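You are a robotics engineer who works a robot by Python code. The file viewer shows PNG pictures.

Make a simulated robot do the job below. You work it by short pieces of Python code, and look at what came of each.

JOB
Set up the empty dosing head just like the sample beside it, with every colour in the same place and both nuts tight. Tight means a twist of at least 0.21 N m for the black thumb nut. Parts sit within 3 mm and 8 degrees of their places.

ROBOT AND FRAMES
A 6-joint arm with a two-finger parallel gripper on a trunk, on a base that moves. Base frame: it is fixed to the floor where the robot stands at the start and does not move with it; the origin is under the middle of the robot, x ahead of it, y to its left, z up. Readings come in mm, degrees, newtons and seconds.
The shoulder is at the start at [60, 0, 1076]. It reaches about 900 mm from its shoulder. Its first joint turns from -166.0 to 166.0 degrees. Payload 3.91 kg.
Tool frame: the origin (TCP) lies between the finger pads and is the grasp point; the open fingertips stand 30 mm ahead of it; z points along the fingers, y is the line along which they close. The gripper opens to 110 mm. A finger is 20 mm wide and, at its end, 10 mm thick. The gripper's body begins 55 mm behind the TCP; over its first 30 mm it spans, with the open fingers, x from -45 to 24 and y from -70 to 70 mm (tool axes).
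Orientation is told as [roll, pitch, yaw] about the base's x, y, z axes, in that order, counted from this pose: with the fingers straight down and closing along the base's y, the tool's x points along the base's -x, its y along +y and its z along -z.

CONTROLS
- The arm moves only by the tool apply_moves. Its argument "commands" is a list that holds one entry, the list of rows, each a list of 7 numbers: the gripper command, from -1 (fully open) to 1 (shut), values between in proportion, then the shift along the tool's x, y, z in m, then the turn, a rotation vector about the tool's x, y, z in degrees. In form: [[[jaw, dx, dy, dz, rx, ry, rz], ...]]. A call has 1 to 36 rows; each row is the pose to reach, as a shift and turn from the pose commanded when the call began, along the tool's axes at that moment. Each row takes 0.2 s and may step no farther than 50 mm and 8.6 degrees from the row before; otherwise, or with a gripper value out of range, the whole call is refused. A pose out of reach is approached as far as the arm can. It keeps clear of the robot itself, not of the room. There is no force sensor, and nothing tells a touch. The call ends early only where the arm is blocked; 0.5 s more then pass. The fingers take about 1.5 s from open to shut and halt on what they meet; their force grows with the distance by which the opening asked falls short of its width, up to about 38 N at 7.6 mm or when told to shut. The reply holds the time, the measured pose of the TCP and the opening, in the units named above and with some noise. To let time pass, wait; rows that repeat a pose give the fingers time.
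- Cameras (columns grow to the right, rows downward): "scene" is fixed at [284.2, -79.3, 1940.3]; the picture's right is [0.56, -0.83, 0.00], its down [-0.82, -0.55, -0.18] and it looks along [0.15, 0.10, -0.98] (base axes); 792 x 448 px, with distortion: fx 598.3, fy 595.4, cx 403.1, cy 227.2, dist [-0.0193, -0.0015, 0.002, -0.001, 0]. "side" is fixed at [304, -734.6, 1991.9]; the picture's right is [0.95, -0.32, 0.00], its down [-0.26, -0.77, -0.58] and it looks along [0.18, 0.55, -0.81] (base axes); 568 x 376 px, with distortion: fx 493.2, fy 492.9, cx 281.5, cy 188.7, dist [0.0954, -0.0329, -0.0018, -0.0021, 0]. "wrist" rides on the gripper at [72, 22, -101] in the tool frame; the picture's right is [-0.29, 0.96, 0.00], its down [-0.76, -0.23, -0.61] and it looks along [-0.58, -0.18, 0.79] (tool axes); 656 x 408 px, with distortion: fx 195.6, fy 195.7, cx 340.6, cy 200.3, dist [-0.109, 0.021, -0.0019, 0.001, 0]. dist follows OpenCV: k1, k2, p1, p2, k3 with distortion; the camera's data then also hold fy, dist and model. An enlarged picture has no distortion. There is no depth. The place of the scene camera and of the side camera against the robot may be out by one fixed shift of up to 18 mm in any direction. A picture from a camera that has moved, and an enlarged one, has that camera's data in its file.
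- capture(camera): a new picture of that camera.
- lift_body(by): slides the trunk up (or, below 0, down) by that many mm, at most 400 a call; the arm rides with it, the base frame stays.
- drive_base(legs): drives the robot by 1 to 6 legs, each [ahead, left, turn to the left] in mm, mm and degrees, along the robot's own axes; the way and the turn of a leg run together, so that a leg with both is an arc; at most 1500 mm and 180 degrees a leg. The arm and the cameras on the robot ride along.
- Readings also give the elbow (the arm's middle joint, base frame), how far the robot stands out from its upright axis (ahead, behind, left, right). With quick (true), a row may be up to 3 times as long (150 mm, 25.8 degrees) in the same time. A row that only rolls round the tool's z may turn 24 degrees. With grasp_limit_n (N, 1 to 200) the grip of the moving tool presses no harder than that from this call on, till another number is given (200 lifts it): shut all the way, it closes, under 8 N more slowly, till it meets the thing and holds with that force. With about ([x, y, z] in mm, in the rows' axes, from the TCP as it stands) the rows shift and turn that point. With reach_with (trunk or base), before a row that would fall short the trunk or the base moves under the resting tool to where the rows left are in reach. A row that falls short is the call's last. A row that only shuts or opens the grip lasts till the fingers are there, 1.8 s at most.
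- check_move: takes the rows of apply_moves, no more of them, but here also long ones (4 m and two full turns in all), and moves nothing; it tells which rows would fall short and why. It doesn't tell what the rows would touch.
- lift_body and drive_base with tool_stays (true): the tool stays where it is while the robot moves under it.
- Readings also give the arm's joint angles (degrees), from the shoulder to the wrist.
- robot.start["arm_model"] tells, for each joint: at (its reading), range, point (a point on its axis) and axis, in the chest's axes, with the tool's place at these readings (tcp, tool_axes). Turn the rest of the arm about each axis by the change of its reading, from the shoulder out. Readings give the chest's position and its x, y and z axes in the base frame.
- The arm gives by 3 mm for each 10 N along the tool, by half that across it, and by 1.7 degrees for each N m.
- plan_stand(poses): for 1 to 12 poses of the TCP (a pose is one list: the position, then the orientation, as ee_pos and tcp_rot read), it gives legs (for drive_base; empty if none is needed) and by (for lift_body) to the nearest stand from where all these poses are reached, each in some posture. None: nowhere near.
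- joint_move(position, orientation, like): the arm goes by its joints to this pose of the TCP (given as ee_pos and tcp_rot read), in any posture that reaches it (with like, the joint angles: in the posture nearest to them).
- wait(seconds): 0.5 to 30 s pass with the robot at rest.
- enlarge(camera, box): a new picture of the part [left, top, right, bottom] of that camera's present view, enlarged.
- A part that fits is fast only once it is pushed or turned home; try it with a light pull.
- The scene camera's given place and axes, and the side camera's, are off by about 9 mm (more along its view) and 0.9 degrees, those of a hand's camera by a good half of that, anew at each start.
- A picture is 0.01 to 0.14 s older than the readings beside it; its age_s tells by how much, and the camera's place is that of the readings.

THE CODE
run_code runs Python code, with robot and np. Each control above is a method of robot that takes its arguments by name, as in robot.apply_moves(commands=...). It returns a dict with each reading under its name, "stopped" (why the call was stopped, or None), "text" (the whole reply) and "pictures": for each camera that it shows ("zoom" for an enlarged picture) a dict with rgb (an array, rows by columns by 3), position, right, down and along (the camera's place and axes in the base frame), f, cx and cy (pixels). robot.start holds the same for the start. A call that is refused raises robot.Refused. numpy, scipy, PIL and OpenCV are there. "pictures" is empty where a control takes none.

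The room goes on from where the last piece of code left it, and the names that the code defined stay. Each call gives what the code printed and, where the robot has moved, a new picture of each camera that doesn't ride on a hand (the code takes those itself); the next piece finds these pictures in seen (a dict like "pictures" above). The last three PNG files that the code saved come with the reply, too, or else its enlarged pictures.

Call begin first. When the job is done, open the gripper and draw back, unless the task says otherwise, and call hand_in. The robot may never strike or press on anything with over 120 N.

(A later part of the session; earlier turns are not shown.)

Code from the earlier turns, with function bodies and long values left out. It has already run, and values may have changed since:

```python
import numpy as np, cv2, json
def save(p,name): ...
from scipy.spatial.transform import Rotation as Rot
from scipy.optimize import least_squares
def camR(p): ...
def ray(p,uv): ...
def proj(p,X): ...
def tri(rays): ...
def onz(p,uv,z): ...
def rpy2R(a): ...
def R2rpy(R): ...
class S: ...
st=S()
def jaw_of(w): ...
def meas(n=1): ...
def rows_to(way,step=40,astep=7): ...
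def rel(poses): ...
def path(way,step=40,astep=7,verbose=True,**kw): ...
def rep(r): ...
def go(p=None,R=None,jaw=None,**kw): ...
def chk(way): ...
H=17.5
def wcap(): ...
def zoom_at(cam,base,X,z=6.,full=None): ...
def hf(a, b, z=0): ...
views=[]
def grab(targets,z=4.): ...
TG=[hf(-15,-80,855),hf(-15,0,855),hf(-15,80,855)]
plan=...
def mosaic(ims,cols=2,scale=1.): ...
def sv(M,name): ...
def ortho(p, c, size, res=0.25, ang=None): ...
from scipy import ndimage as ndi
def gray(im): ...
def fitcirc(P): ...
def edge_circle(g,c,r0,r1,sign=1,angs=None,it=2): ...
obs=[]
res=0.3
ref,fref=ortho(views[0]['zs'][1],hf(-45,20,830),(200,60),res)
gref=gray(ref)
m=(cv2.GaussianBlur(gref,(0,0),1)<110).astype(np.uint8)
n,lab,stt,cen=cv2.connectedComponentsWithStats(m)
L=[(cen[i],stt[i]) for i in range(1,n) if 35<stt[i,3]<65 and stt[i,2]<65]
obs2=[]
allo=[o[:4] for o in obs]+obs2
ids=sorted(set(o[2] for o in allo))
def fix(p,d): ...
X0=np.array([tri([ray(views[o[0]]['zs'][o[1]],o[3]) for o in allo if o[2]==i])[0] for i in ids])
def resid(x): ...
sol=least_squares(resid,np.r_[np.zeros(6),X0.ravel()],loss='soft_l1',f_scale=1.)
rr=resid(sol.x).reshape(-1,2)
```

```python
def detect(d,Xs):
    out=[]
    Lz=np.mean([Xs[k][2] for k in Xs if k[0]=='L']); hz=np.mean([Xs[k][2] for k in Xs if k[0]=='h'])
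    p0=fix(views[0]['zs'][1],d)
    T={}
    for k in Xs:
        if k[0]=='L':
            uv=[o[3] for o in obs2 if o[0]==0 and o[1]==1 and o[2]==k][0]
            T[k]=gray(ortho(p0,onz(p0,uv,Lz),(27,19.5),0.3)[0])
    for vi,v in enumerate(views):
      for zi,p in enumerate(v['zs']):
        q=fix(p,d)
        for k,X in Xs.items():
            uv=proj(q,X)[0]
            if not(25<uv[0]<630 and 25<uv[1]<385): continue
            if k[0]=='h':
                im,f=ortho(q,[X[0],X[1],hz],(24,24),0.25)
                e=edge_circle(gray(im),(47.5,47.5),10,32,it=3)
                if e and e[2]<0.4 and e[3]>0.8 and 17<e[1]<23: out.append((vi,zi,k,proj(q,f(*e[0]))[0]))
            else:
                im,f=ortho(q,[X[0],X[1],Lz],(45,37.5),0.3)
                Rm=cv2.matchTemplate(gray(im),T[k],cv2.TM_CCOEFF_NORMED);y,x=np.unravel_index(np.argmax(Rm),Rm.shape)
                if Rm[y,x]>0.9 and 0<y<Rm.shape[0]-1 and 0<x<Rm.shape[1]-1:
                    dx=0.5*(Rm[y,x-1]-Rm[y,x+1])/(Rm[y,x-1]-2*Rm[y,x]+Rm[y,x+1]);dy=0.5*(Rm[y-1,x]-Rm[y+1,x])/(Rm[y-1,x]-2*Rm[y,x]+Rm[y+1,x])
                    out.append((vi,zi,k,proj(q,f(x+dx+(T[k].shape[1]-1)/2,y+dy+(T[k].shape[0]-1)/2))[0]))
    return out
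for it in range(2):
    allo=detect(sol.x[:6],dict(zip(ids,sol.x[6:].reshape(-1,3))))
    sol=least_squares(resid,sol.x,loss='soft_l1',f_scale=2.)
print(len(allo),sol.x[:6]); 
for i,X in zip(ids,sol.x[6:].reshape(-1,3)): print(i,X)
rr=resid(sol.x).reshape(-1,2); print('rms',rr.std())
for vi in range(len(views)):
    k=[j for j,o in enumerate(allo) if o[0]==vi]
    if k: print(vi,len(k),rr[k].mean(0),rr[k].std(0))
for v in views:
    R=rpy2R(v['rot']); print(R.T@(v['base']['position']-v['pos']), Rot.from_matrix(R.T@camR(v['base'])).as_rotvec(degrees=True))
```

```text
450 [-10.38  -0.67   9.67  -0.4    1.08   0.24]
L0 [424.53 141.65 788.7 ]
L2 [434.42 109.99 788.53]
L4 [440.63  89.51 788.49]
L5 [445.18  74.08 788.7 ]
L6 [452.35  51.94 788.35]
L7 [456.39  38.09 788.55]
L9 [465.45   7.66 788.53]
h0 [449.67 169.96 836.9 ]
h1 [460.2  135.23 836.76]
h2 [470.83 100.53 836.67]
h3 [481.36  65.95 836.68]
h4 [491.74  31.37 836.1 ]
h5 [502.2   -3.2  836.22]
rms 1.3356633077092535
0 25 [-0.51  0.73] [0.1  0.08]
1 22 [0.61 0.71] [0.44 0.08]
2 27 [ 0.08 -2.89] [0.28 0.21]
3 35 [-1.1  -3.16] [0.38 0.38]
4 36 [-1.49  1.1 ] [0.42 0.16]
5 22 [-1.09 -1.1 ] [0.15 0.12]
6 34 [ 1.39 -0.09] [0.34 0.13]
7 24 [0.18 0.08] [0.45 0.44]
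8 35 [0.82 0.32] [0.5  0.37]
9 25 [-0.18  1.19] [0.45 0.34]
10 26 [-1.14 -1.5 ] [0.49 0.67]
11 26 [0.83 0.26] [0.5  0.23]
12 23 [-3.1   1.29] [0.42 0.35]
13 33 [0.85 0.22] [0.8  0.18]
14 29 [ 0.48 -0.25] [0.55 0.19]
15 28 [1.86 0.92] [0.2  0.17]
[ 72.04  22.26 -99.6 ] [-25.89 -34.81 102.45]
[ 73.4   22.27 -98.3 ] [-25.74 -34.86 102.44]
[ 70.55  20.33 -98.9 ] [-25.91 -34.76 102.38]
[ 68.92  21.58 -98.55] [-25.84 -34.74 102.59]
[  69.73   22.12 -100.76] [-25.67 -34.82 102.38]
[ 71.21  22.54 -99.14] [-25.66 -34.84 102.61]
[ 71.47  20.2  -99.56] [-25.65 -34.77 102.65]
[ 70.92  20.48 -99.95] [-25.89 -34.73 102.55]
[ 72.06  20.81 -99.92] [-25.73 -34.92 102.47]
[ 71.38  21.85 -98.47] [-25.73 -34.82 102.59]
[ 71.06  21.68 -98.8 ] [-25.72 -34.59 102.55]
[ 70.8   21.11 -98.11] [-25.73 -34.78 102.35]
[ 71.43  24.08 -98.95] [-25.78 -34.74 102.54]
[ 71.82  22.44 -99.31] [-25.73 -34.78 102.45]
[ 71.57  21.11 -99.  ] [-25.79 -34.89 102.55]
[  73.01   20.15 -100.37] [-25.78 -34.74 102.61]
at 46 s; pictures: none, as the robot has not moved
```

```python
for v in views:
    p,R=v['cmd']; print(R.T@(v['base']['position']-p), Rot.from_matrix(R.T@camR(v['base'])).as_rotvec(degrees=True), [np.abs(z['position']-v['base']['position']).max() for z in v['zs']])
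C0=np.array([72,22,-101.]);Rc0=Rot.from_rotvec([-25.77,-34.79,102.5],degrees=True).as_matrix()
def withpose(p,pos,R,C=None,Rc=None):
    q=dict(p);q['position']=pos+R@(C0 if C is None else C);q['right'],q['down'],q['along']=(R@(Rc0 if Rc is None else Rc)).T;return q
for mode in ['cmd','read']:
    def resid2(x):
        d=x[:6];X=x[6:].reshape(-1,3);cache={};out=[]
        for vi,zi,i,uv in allo:
            if (vi,zi) not in cache:
                v=views[vi]; pos,R=v['cmd'] if mode=='cmd' else (v['pos'],rpy2R(v['rot']))
                cache[vi,zi]=proj(fix(withpose(v['zs'][zi],pos,R),d),X)
            out.append(cache[vi,zi][ids.index(i)]-uv)
        return np.concatenate(out)
    s2=least_squares(resid2,sol.x,loss='soft_l1',f_scale=2.)
    rr=resid2(s2.x).reshape(-1,2);print(mode,s2.x[:6],rr.std(),s2.x[6:].reshape(-1,3)[[0,7,12]])
    print(np.array([rr[[j for j,o in enumerate(allo) if o[0]==vi]].mean(0) for vi in range(len(views))]).T)
```

```text
[ 72.12  23.29 -99.1 ] [-25.87 -34.84 102.54] [np.float64(0.0), np.float64(0.0), np.float64(0.0)]
[ 72.44  23.47 -98.9 ] [-25.72 -34.89 102.53] [np.float64(0.0), np.float64(0.0), np.float64(0.0)]
[ 70.44  20.83 -99.8 ] [-25.89 -34.8  102.47] [np.float64(0.0), np.float64(0.0), np.float64(0.0)]
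[ 68.72  22.81 -98.86] [-25.67 -34.76 102.46] [np.float64(0.0), np.float64(0.0), np.float64(0.0)]
[  70.73   22.41 -101.  ] [-25.87 -34.74 102.34] [np.float64(0.0), np.float64(0.0), np.float64(0.0)]
[  72.37   22.08 -100.04] [-25.64 -34.66 102.46] [np.float64(0.0), np.float64(0.0), np.float64(0.0)]
[  71.09   20.9  -100.08] [-25.45 -34.83 102.31] [np.float64(0.0), np.float64(0.0), np.float64(0.0)]
[  71.46   21.13 -101.58] [-26.08 -34.67 102.3 ] [np.float64(0.0), np.float64(0.0), np.float64(0.0)]
[  72.18   20.94 -100.85] [-25.81 -34.82 102.31] [np.float64(0.0), np.float64(0.0), np.float64(0.0)]
[ 71.17  22.25 -99.78] [-25.72 -34.65 102.44] [np.float64(0.0), np.float64(0.0), np.float64(0.0)]
[  69.8    21.46 -100.15] [-25.85 -34.43 102.83] [np.float64(0.0), np.float64(0.0), np.float64(0.0)]
[  70.85   22.19 -100.07] [-25.48 -34.73 102.43] [np.float64(0.0), np.float64(0.0), np.float64(0.0)]
[  71.73   23.41 -100.46] [-25.72 -34.43 102.74] [np.float64(0.0), np.float64(0.0), np.float64(0.0)]
[  72.1    21.78 -100.26] [-25.98 -34.83 102.46] [np.float64(0.0), np.float64(0.0), np.float64(0.0)]
[  72.79   21.95 -100.28] [-25.97 -35.04 102.72] [np.float64(0.0), np.float64(0.0), np.float64(0.0)]
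[  72.52   21.83 -101.1 ] [-25.64 -34.92 102.54] [np.float64(0.0), np.float64(0.0), np.float64(0.0)]
cmd [-4.06 -0.35  8.61 -0.53  0.21  0.28] 1.23392277655697 [[425.32 141.01 795.61]
 [450.19 168.8  843.7 ]
 [501.24  -2.36 843.08]]
[[ 1.54  0.21  0.12  0.23  0.73 -1.61 -0.94  1.49 -0.72  0.58  0.56 -1.92  0.2   0.13  0.34 -1.21]
 [ 1.12  0.76  0.91 -2.07 -0.51 -1.36  0.22  1.33  0.76  0.24 -1.34 -1.88 -4.02  1.08  0.59  0.98]]
read [-3.74 -2.05  8.66 -0.64  0.    0.44] 0.83436381208777 [[424.88 141.59 792.99]
 [449.91 169.74 840.85]
 [500.55  -3.03 841.36]]
[[ 1.16 -0.58 -0.28  0.94  0.14 -0.38  0.43 -0.57 -0.58  0.89  0.48 -1.06  0.38  0.19 -0.49 -0.86]
 [ 1.25 -1.03 -0.87 -0.97  1.04  0.78 -0.36  0.68  0.83  1.5  -1.94 -0.06 -0.54  0.11  0.12 -0.86]]
at 46 s; pictures: none, as the robot has not moved
```

```python
dW=s2.x[:6].copy()
CW=C0+Rc0@dW[:3]; RW=Rc0@Rot.from_rotvec(np.radians(dW[3:])).as_matrix(); print(CW)
XS=dict(zip(ids,s2.x[6:].reshape(-1,3)))
for k in XS: print(k,XS[k])
HO=np.array([XS['h%d'%i] for i in range(6)]); dd=HO[0]-HO[5]; print(np.degrees(np.arctan2(dd[1],dd[0]))-90, HO.mean(0))
def wp(p,r=None):
    r=st.last if r is None else r
    pos,R=(r['ee_pos'],rpy2R(r['tcp_rot'])) if 'ee_pos' in r else (r['pos'],rpy2R(r['rot']))
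    q=withpose(p,np.array(pos),R,CW,RW); q['tp']=np.array(pos); q['tR']=R; return q
def toolcam(p): return withpose(p,np.zeros(3),np.eye(3),CW,RW)
def wfull(): return wp(wcap())
def wzoom(X,z=6.,tool=False):
    b=dict(views[0]['base']); b=toolcam(b) if tool else wp(b)
    return wp(zoom_at('wrist',b,X,z))
def draw(p,lines=(),pts=(),col=(255,0,0),im=None,s=1):
    if im is None:
        im=np.ascontiguousarray(p['rgb']).copy()
        if s!=1: im=cv2.resize(im,None,fx=s,fy=s,interpolation=cv2.INTER_CUBIC)
    for L in lines:
        uv=(proj(p,L)+0.5)*s-0.5; cv2.polylines(im,[np.round(uv*16).astype(np.int32)],False,col,1,cv2.LINE_AA,4)
    for X in pts:
        uv=(proj(p,X)[0]+0.5)*s-0.5; cv2.circle(im,tuple(np.round(uv*16).astype(int).tolist()),32,col,-1,cv2.LINE_AA,4)
    return im
def fingers(w):
    out=[]
    for s in(1,-1):
        y=s*w/2; y2=s*(w/2+10)
        out+= [np.array([[10,y,-10],[10,y,30],[-10,y,30],[-10,y,-10]],float),np.array([[10,y,30],[10,y2,30],[10,y2,10]],float)]
    return out
ims=[]
for w in [40,12]:
    go(jaw=jaw_of(w)); r=robot.wait(seconds=1.); st.last=r; print(r['gripper_width'])
    p=wzoom([0,0,15],4,tool=True); ims.append(draw(toolcam(p),fingers(r['gripper_width']),[[0,0,0],[0,0,30]],s=1))
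    ims.append(p['rgb'])
sv(mosaic(ims,2),'a.png')
r=robot.enlarge(camera='side',box=[160,70,270,180]); save(r['pictures']['zoom'],'b.png')
```

```text
[ 69.6   17.36 -92.88]
L0 [424.88 141.59 792.99]
L2 [434.29 110.   793.19]
L4 [440.25  89.64 793.15]
L5 [444.64  74.31 793.29]
L6 [451.48  52.2  793.25]
L7 [455.42  38.41 793.21]
L9 [464.12   8.04 793.28]
h0 [449.91 169.74 840.85]
h1 [460.12 135.26 840.52]
h2 [470.26 100.63 841.54]
h3 [480.36  66.1  841.88]
h4 [490.42  31.58 841.79]
h5 [500.55  -3.03 841.36]
16.335823520125928 [475.27  83.38 841.32]
t 47.4 pos [441.6, 56.2, 1120.7] rot [-0.3, 0.1, 17.5] err [-0.33  0.21  0.7 ] [-0.32  0.01  0.  ] w 40.5 q [-8.4, 15.2, 0.0, 88.5, -0.3, 76.4, -9.0]
40.5
t 49.2 pos [441.5, 57.1, 1121.9] rot [-0.3, 0.1, 17.5] err [-0.43  1.11  1.9 ] [-0.32  0.01  0.  ] w 12.7 q [-8.5, 15.2, 0.0, 88.3, -0.3, 76.5, -8.9]
12.7
at 50 s; pictures: scene, side, a.png, b.png
```

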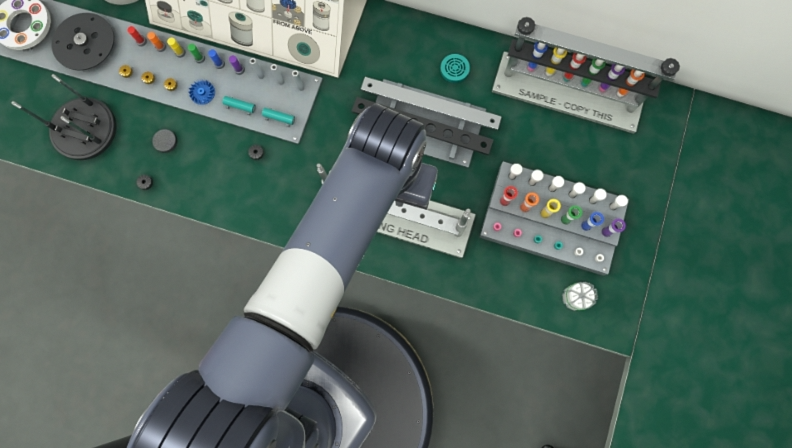

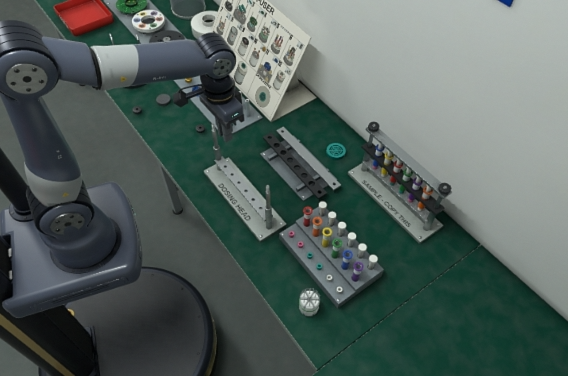

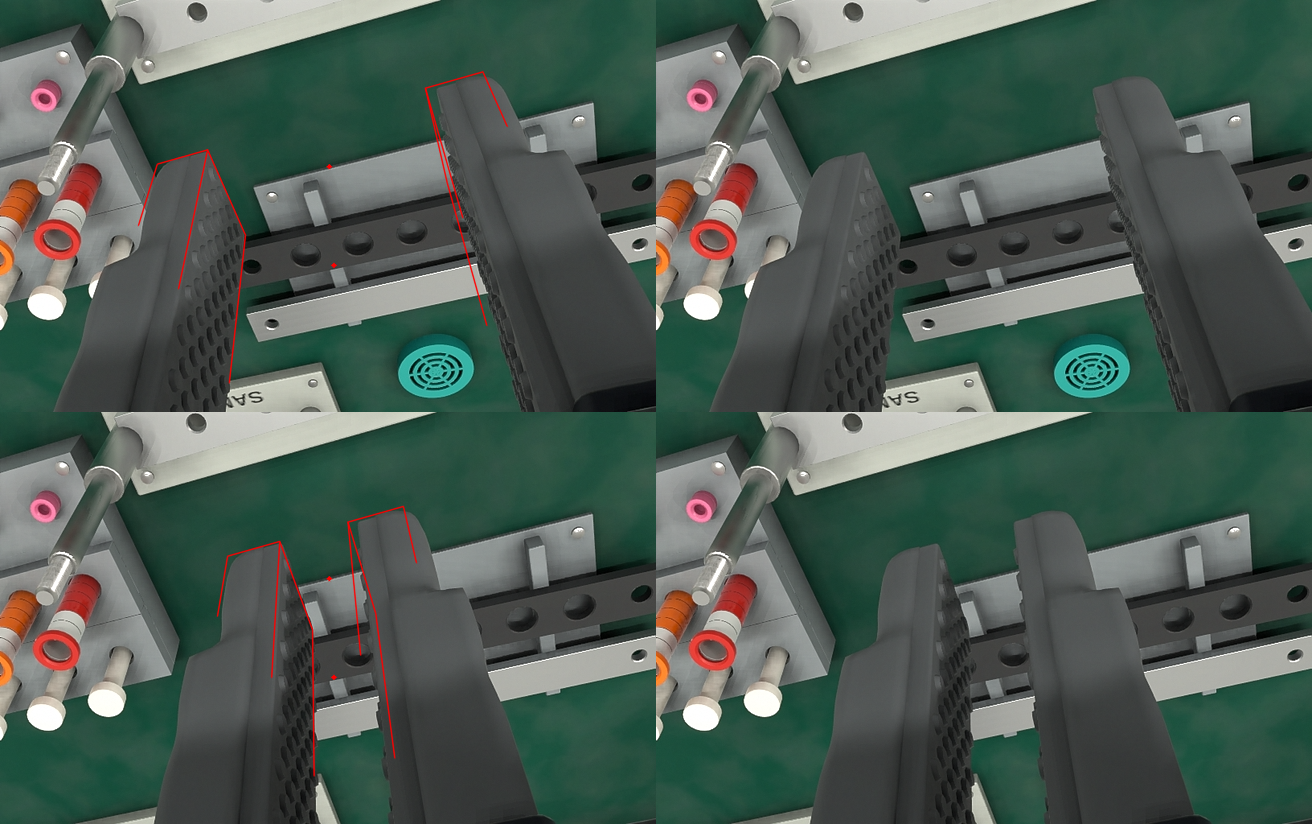

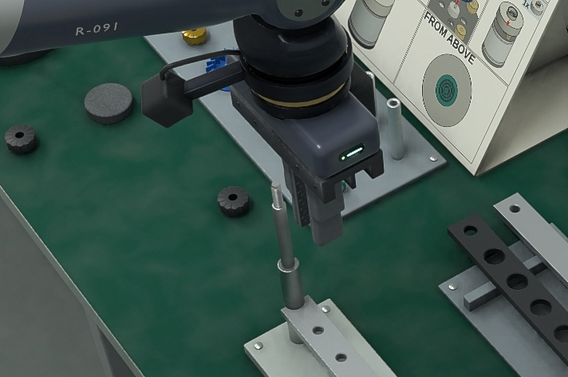

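```python
H=16.34
def hf(a,b,z=0):
    h=np.radians(H); return np.array([475.27+a*np.cos(h)-b*np.sin(h),83.38+a*np.sin(h)+b*np.cos(h),z])
def tohf(X):
    h=np.radians(H); d=np.array(X,float)-[475.27,83.38,0]; return np.array([d[...,0]*np.cos(h)+d[...,1]*np.sin(h),-d[...,0]*np.sin(h)+d[...,1]*np.cos(h),d[...,2]]).T
def holes_seen(q,z=841.3):
    out={}
    for k in range(6):
        X=hf(0,90-36*k,z); uv=proj(q,X)[0]
        if not(25<uv[0]<630 and 25<uv[1]<385): continue
        im,f=ortho(q,X,(20,20),0.2)
        e=edge_circle(gray(im),(49.5,49.5),15,36,it=3)
        if e and e[2]<0.5 and e[3]>0.7 and 22<e[1]<29: out[k]=(tohf(f(*e[0]))-tohf(X))[:2]
    return out
go(hf(-20,0,1060),rpy2R([0,0,H]),jaw_of(30))
for i in range(10):
    if i%2==0: r=go(verbose=False)
    else: r=robot.wait(seconds=0.5); st.last=r
    p=wzoom(hf(0,0,841),4)
    a=holes_seen(p); b=holes_seen(withpose(p,st.p,st.R,CW,RW))
    print(i,'read err',tohf(r['ee_pos'])-tohf(st.p),r['tcp_rot'],'| holes by reading',np.mean(list(a.values()),0),'by command',np.mean(list(b.values()),0),len(a),r['joint angles'])
```

```text
t 51.1 pos [456.0, 77.8, 1061.1] rot [0.0, 0.1, 16.2] err [-0.08  0.05  1.1 ] [-0.03  0.1  -0.14] w 30.4 q [-11.2, 21.6, 0.0, 91.4, 0.0, 67.1, -5.1]
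0 read err [-0.42  0.28  1.2 ] [0.1, 0.0, 16.2] | holes by reading [-0.86 -0.79] by command [-0.9  -1.45] 3 [-11.2, 21.5, 0.0, 91.5, 0.1, 67.0, -5.1]
1 read err [-0.54  0.21  1.3 ] [0.1, 0.0, 16.2] | holes by reading [-1.   -0.82] by command [-0.98 -1.53] 3 [-11.1, 21.5, 0.0, 91.5, 0.1, 67.0, -5.1]
2 read err [-0.54  0.21  1.4 ] [0.1, 0.0, 16.2] | holes by reading [-0.98 -0.79] by command [-0.99 -1.51] 3 [-11.1, 21.5, 0.0, 91.5, 0.1, 67.0, -5.1]
3 read err [-0.45  0.18  1.3 ] [0.1, 0.0, 16.2] | holes by reading [-0.9  -0.79] by command [-0.92 -1.39] 4 [-11.1, 21.5, 0.0, 91.5, 0.1, 67.0, -5.1]
4 read err [-0.45  0.18  1.3 ] [0.1, 0.0, 16.2] | holes by reading [-0.89 -0.78] by command [-0.92 -1.35] 4 [-11.1, 21.5, 0.0, 91.5, 0.1, 67.0, -5.1]
5 read err [-0.45  0.18  1.3 ] [0.1, 0.0, 16.2] | holes by reading [-0.88 -0.82] by command [-0.96 -1.5 ] 3 [-11.1, 21.5, 0.0, 91.5, 0.1, 67.0, -5.1]
6 read err [-0.54  0.21  1.3 ] [0.1, 0.0, 16.2] | holes by reading [-0.99 -0.8 ] by command [-0.97 -1.5 ] 3 [-11.1, 21.5, 0.0, 91.5, 0.1, 67.0, -5.1]
7 read err [-0.54  0.21  1.3 ] [0.1, 0.0, 16.2] | holes by reading [-0.99 -0.8 ] by command [-0.98 -1.5 ] 3 [-11.1, 21.5, 0.0, 91.5, 0.1, 67.0, -5.1]
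8 read err [-0.54  0.21  1.3 ] [0.1, 0.0, 16.2] | holes by reading [-0.99 -0.8 ] by command [-0.98 -1.51] 3 [-11.1, 21.5, 0.0, 91.5, 0.1, 67.0, -5.1]
9 read err [-0.54  0.21  1.3 ] [0.1, 0.0, 16.2] | holes by reading [-0.99 -0.81] by command [-0.97 -1.51] 3 [-11.1, 21.5, 0.0, 91.5, 0.1, 67.0, -5.1]
at 55 s; pictures: scene, side, 166_zoom.png, 168_zoom.png, 170_zoom.png
```

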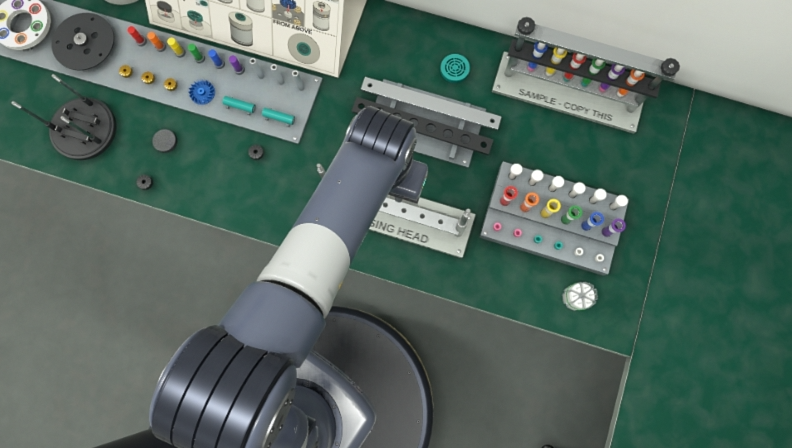

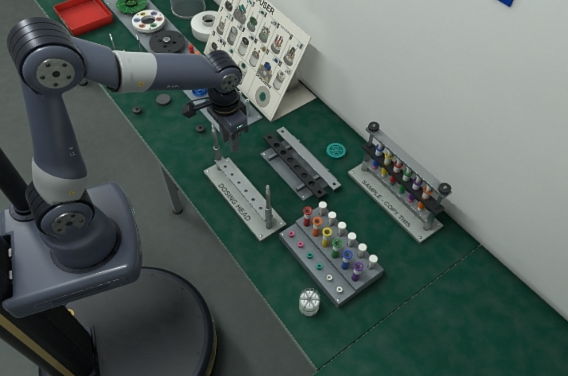

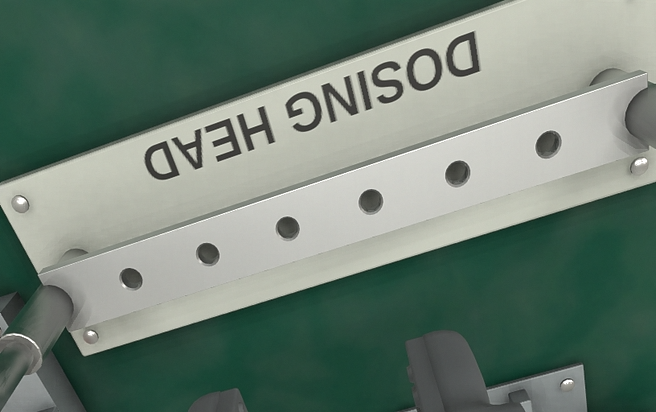

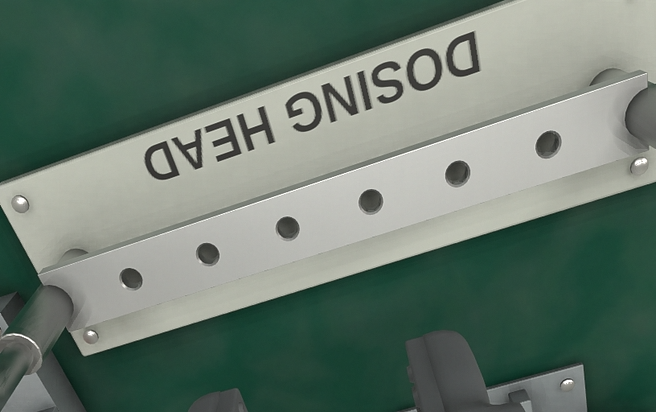

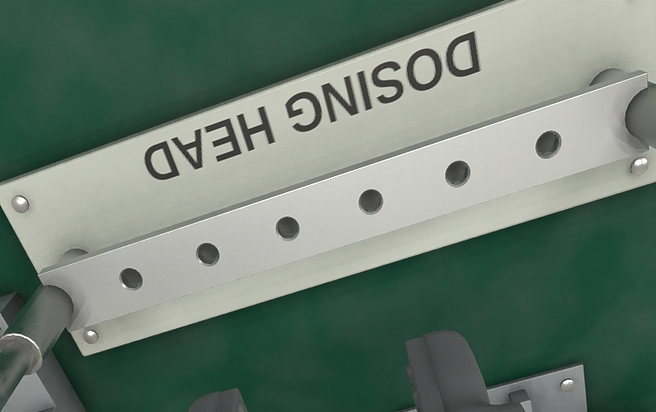

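```python
go(jaw=-1)
SV={}
def survey(name,p,a,targets,z=4.):
    go(p,rpy2R(a)); r=robot.wait(seconds=0.5); st.last=r
    SV[name]=dict(full=wfull(),zs=[wzoom(X,z) for X in targets],r=r,cmd=(st.p.copy(),st.R.copy())); return SV[name]
RT=[hf(70,-220,850),hf(70,-340,850)]
go(hf(-20,0,1080))
survey('r1',hf(60,-280,1050),[0,0,H],RT,3.5)
survey('r2',hf(110,-280,1020),[0,20,H],RT,3.5)
sv(mosaic(SV['r1']['zs']+SV['r2']['zs'],2),'a.png'); sv(mosaic([SV['r1']['full'],SV['r2']['full']]),'b.png')
```

```text
t 56.5 pos [455.5, 77.9, 1061.5] rot [0.0, 0.2, 16.2] err [-0.58  0.15  1.5 ] [-0.06  0.19 -0.14] w 109.9 q [-11.2, 21.5, 0.0, 91.4, 0.0, 67.2, -5.0]
t 57.3 pos [456.5, 78.9, 1082.8] rot [0.0, 0.2, 16.2] err [0.42 1.15 2.8 ] [-0.06  0.19 -0.14] w 109.9 q [-11.2, 20.1, 0.0, 89.4, 0.0, 70.6, -5.1]
t 59.8 pos [612.2, -166.4, 1051.2] rot [0.0, 0.2, 16.2] err [0.58 2.03 1.2 ] [-0.06  0.19 -0.14] w 109.9 q [16.9, 47.8, 0.0, 51.8, -0.1, 80.5, -33.1]
t 61.4 pos [658.4, -154.0, 1019.3] rot [0.0, 19.8, 16.1] err [-1.2   0.36 -0.7 ] [ 0.06 -0.19 -0.24] w 109.9 q [11.4, 73.8, 0.0, 9.7, -9.8, 113.9, -30.2]
at 62 s; pictures: scene, side, a.png, b.png
```

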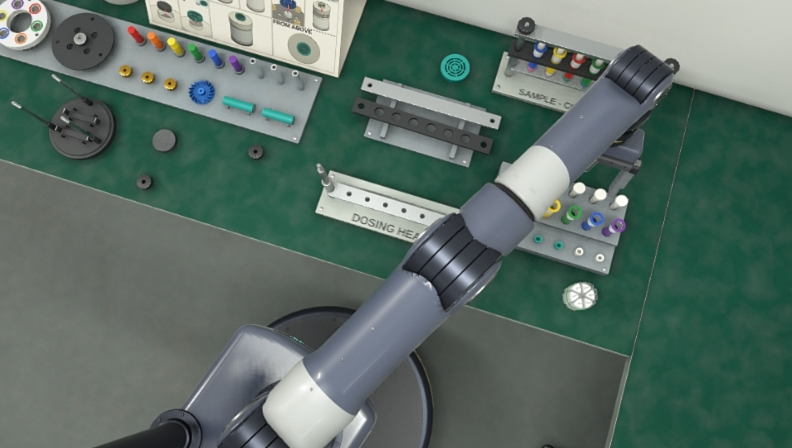

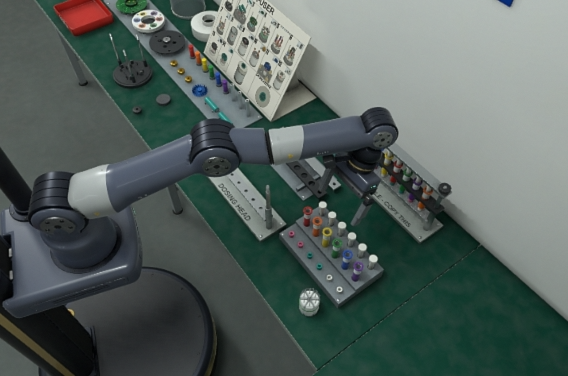

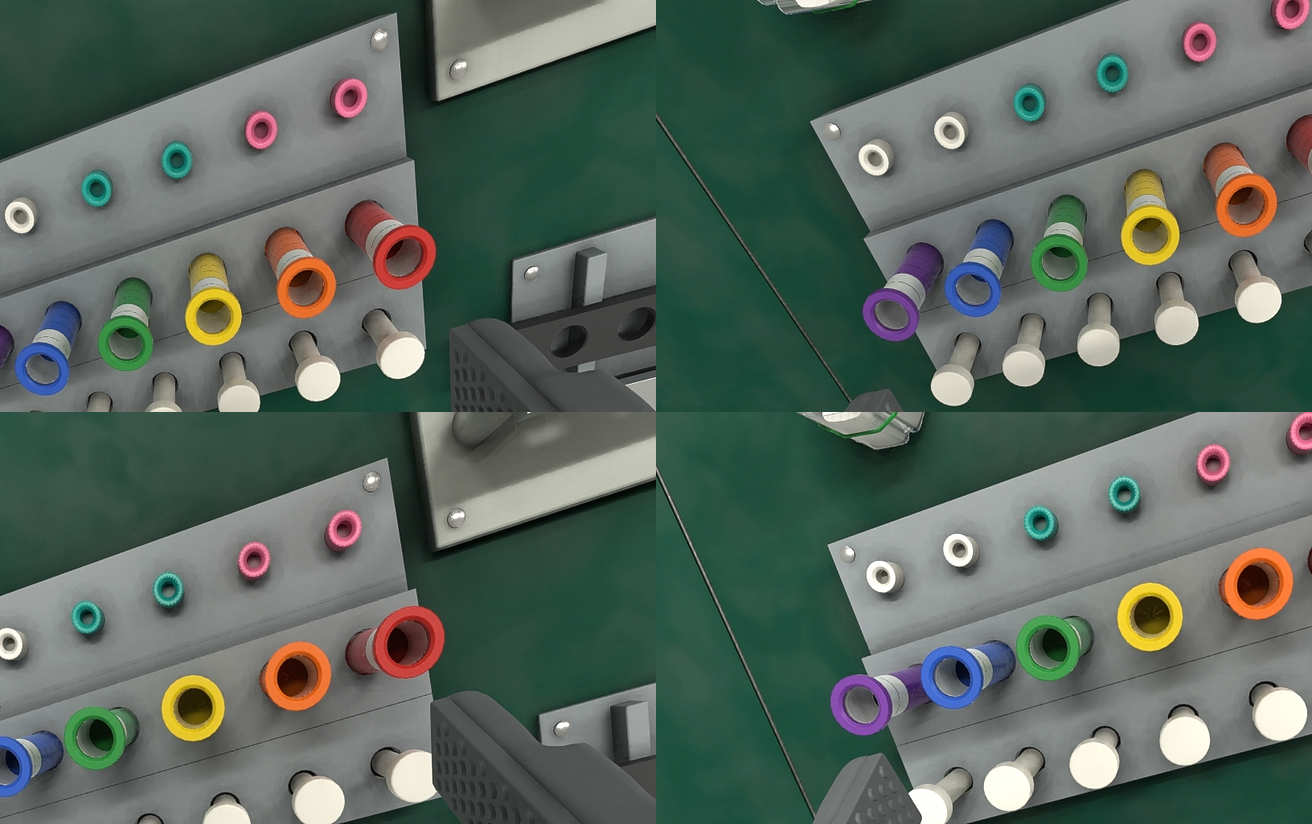

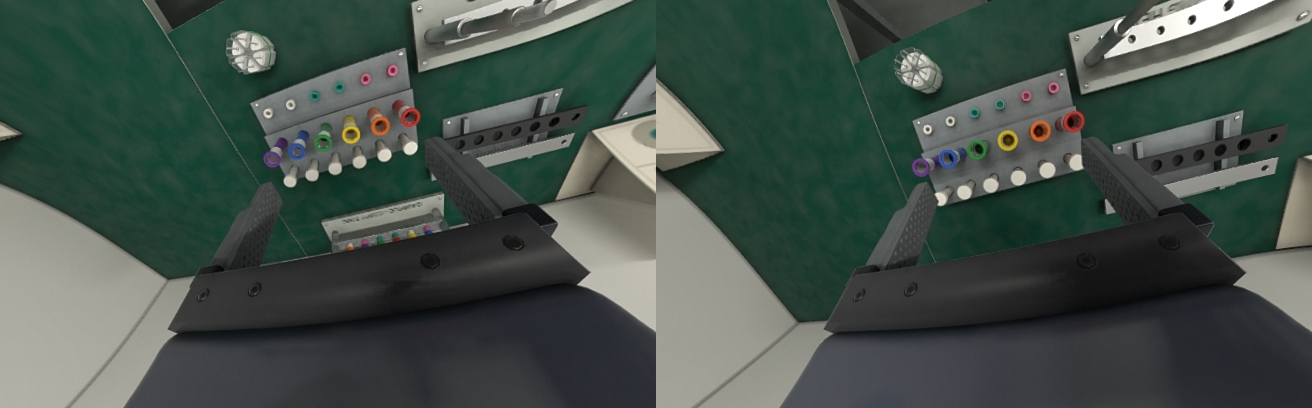

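```python
survey('r3',hf(20,-280,1010),[0,-25,H],RT,3.5)
survey('s1',hf(190,-250,1000),[0,-35,H],[hf(340,-200,900)],2.2)
sv(mosaic(SV['r3']['zs'],2),'a.png'); sv(mosaic([SV['s1']['full'],SV['s1']['zs'][0]]),'b.png')
```

```text
t 63.8 pos [572.9, -178.2, 1012.0] rot [0.0, -25.1, 16.2] err [-0.34  1.48  2.  ] [ 0.03 -0.1  -0.14] w 109.9 q [25.3, 36.8, 0.0, 81.8, 23.6, 44.6, -56.0]
t 65.7 pos [727.8, -102.6, 1000.2] rot [0.4, -34.9, 16.1] err [-0.13  0.47  0.2 ] [ 0.29  0.19 -0.01] w 109.9 q [13.7, 52.2, 0.0, 59.7, 26.8, 40.1, -46.4]
at 66 s; pictures: scene, side, a.png, b.png
```

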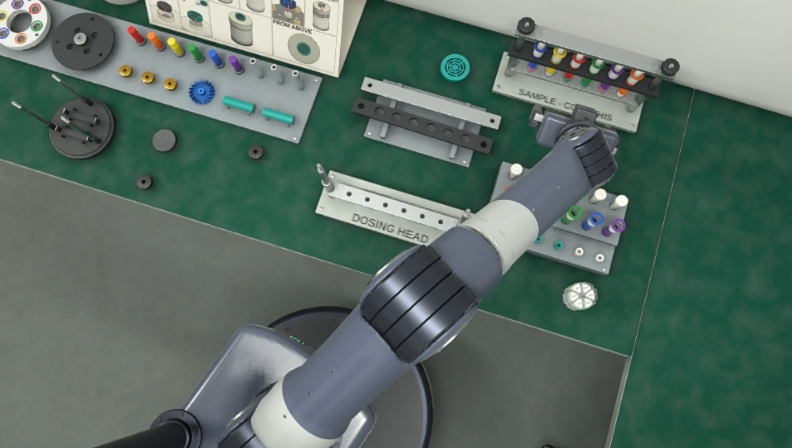

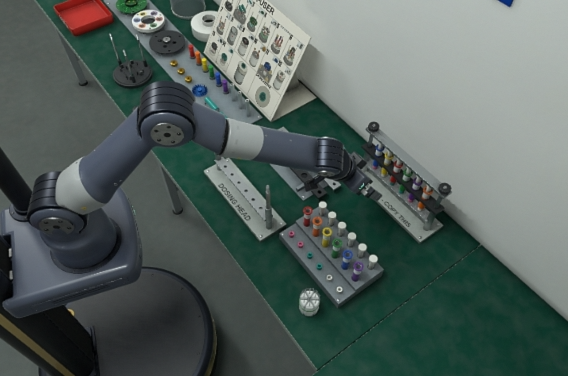

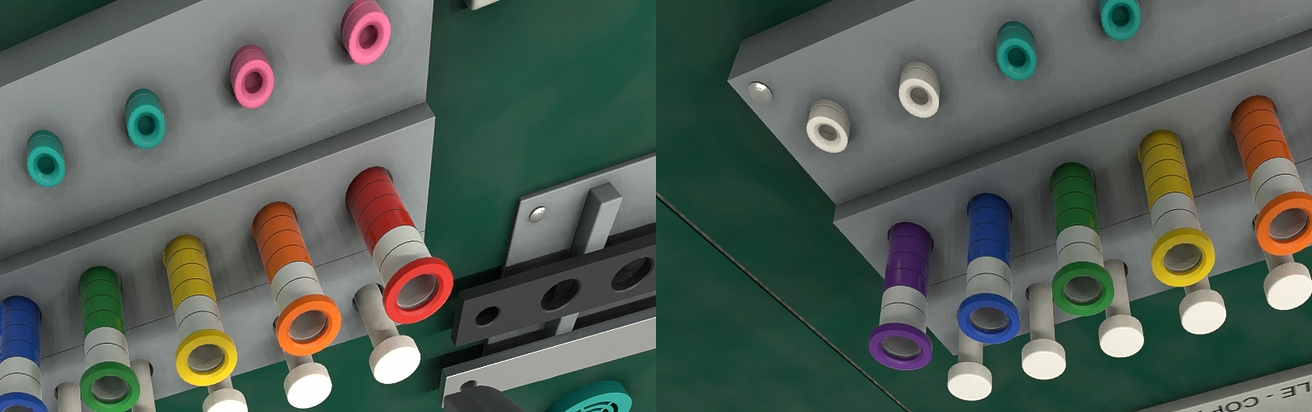

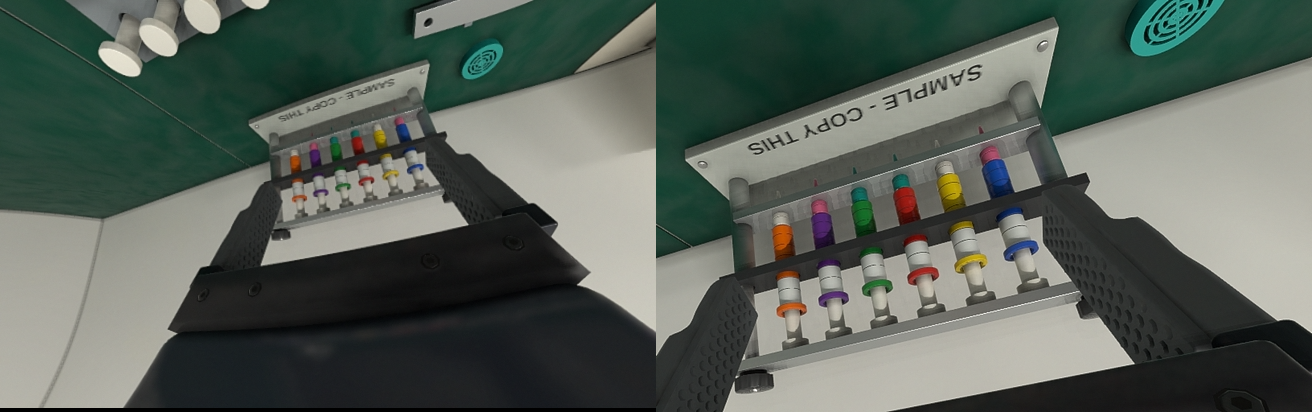

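```python
def wbox(box): return wp(robot.enlarge(camera='wrist',box=box)['pictures']['zoom'])
s1a=wbox([250,75,460,245]); s1b=wbox([255,130,365,245]); s1c=wbox([340,85,450,200])
survey('s2',hf(230,-190,1060),[0,-12,H],[hf(350,-190,900)],2.5)
sv(mosaic([s1a,SV['s2']['zs'][0]],1,1.5),'a.png'); sv(mosaic([np.rot90(s1c['rgb'],2),np.rot90(s1b['rgb'],2)],2),'b.png')
```

```text
t 67.4 pos [749.5, -33.2, 1061.6] rot [0.0, -12.2, 16.2] err [0.07 1.04 1.6 ] [ 0.06 -0.19 -0.14] w 109.9 q [4.1, 62.7, 0.0, 23.4, 4.2, 82.4, -20.5]
at 68 s; pictures: scene, side, a.png, b.png
```

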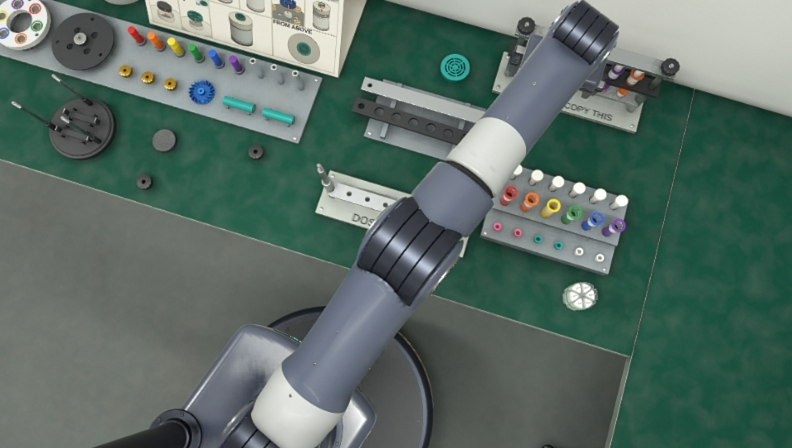

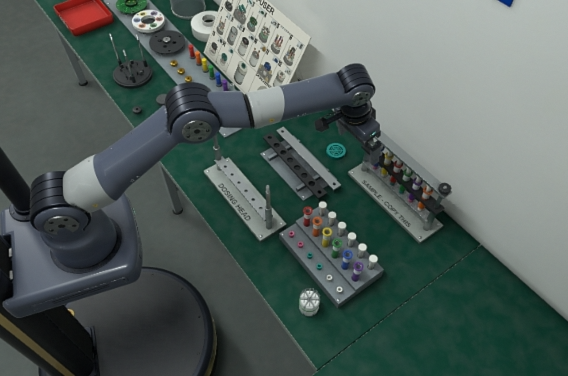

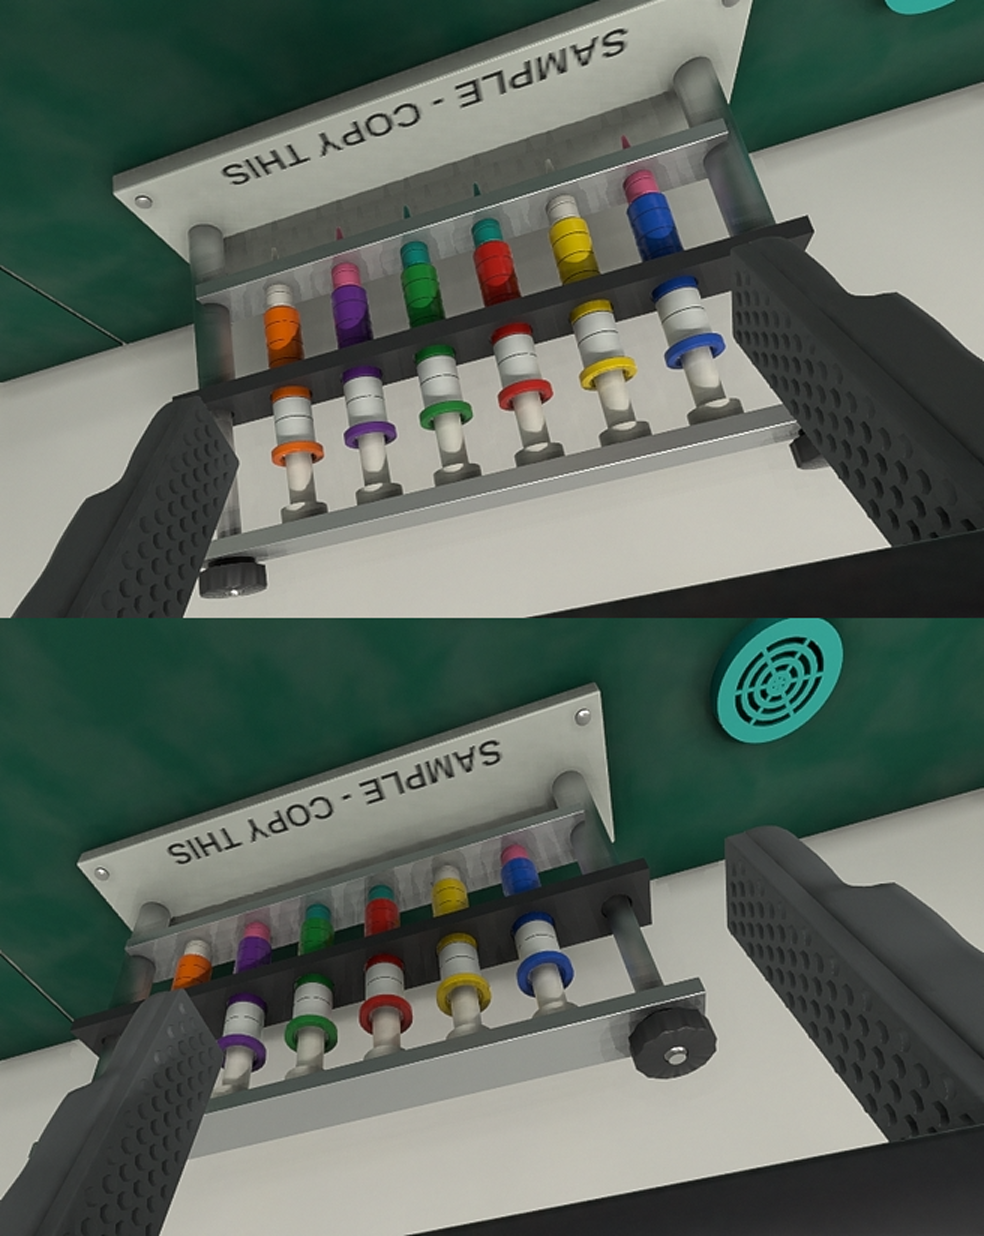

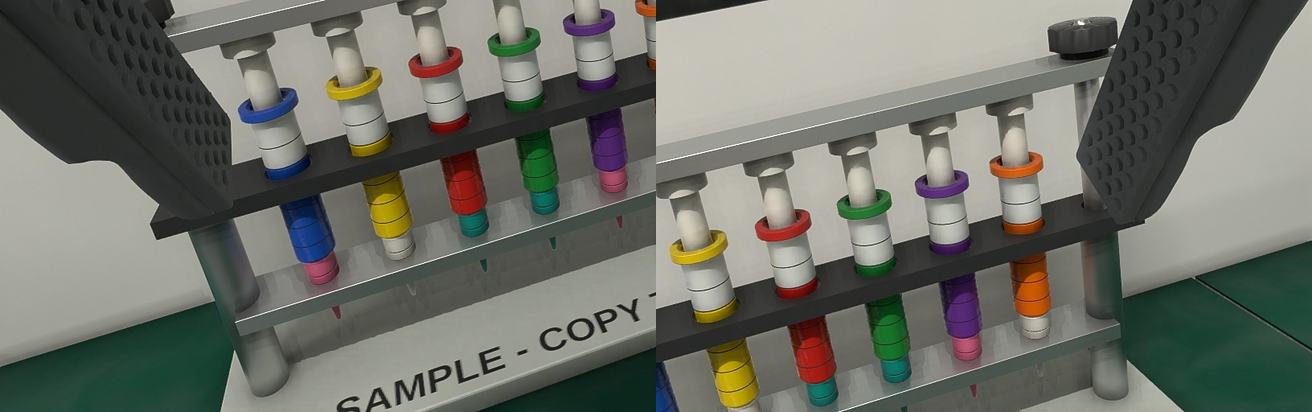

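```python
s2a=SV['s2']['zs'][0]; off=618
def px(u,v): return ((u+.5)/1.5-.5,(v+.5)/1.5-.5)
for n,a,b in [('screwR',(143,201),(102,874)),('cornerR',(114,190),(79,863)),('blkL top',(813,234),(650,876))]:
    X,e=tri([ray(s1a,px(*a)),ray(s2a,px(b[0],b[1]-off))]); print(n,tohf(X),e)
for n,b in [('screwL',(583,716)),('screwR',(102,874))]: print(n,tohf(onz(s2a,px(b[0],b[1]-off),795)))
p=views[6]['zs'][1]; p=wp(p,views[6])
im,f=ortho(p,hf(-15,0,793.2),(320,120),0.3); sv(im,'a.png')
im,f=ortho(s2a,hf(345,-165,793.2),(320,120),0.3); sv(im,'b.png')
```

```text
screwR [ 319.95 -401.3   788.33] [0.06, 0.06]
cornerR [ 310.72 -410.62  785.36] [0.08, 0.08]
blkL top [ 343.28 -113.45  895.84] [0.04, 0.04]
screwL [ 315.85 -117.68  795.  ]
screwR [ 316.55 -396.85  795.  ]
at 68 s; pictures: a.png, b.png
```

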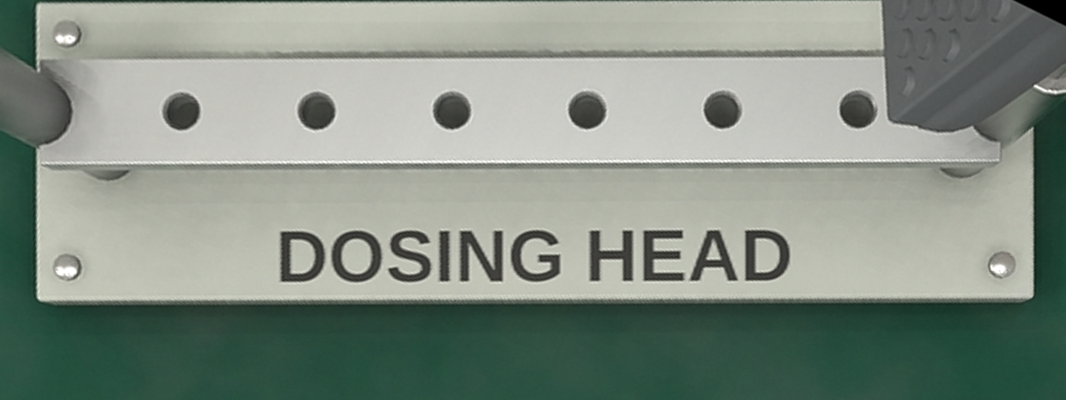

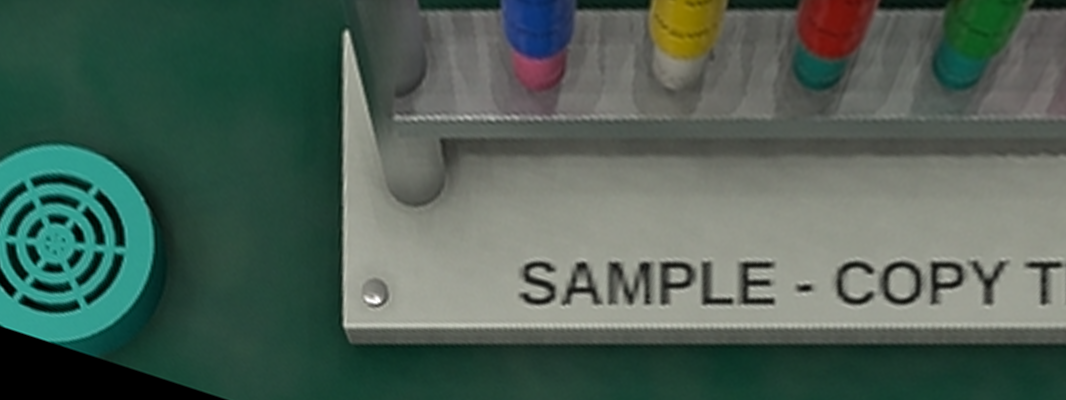

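```python
def vplane(p,a,b0,b1,z0,z1,res=0.25,grid=10,axis='b'):
    w,h=int((b0-b1)/res),int((z1-z0)/res)
    U,V=np.meshgrid(np.arange(w),np.arange(h)); b=b0-U.ravel()*res; z=z1-V.ravel()*res
    X=(hf(np.full_like(b,a),b,z) if axis=='b' else hf(b,np.full_like(b,a),z)).T
    uv=proj(p,X).astype(np.float32)
    im=cv2.remap(np.asarray(p['rgb']),uv[:,0].reshape(h,w),uv[:,1].reshape(h,w),cv2.INTER_CUBIC)
    if grid:
        for zz in range(int(np.ceil(z0/grid))*grid,int(z1),grid):
            y=int(round((z1-zz)/res)); im[y:y+1,::4]=(255,0,0); cv2.putText(im,str(zz),(2,y-2),0,0.4,(255,255,0),1)
        for bb in range(int(np.ceil(b1/grid))*grid,int(b0),grid):
            x=int(round((b0-bb)/res)); im[-14:,x:x+1]=(255,0,0); cv2.putText(im,str(bb),(x-14,h-16),0,0.33,(255,255,0),1)
    return im
sv(vplane(s1a,352,-100,-420,780,1020),'a.png')
sv(vplane(wp(views[5]['zs'][0],views[5]),0,-60,-200,780,1020),'b.png')
```

```text
at 68 s; pictures: a.png, b.png
```

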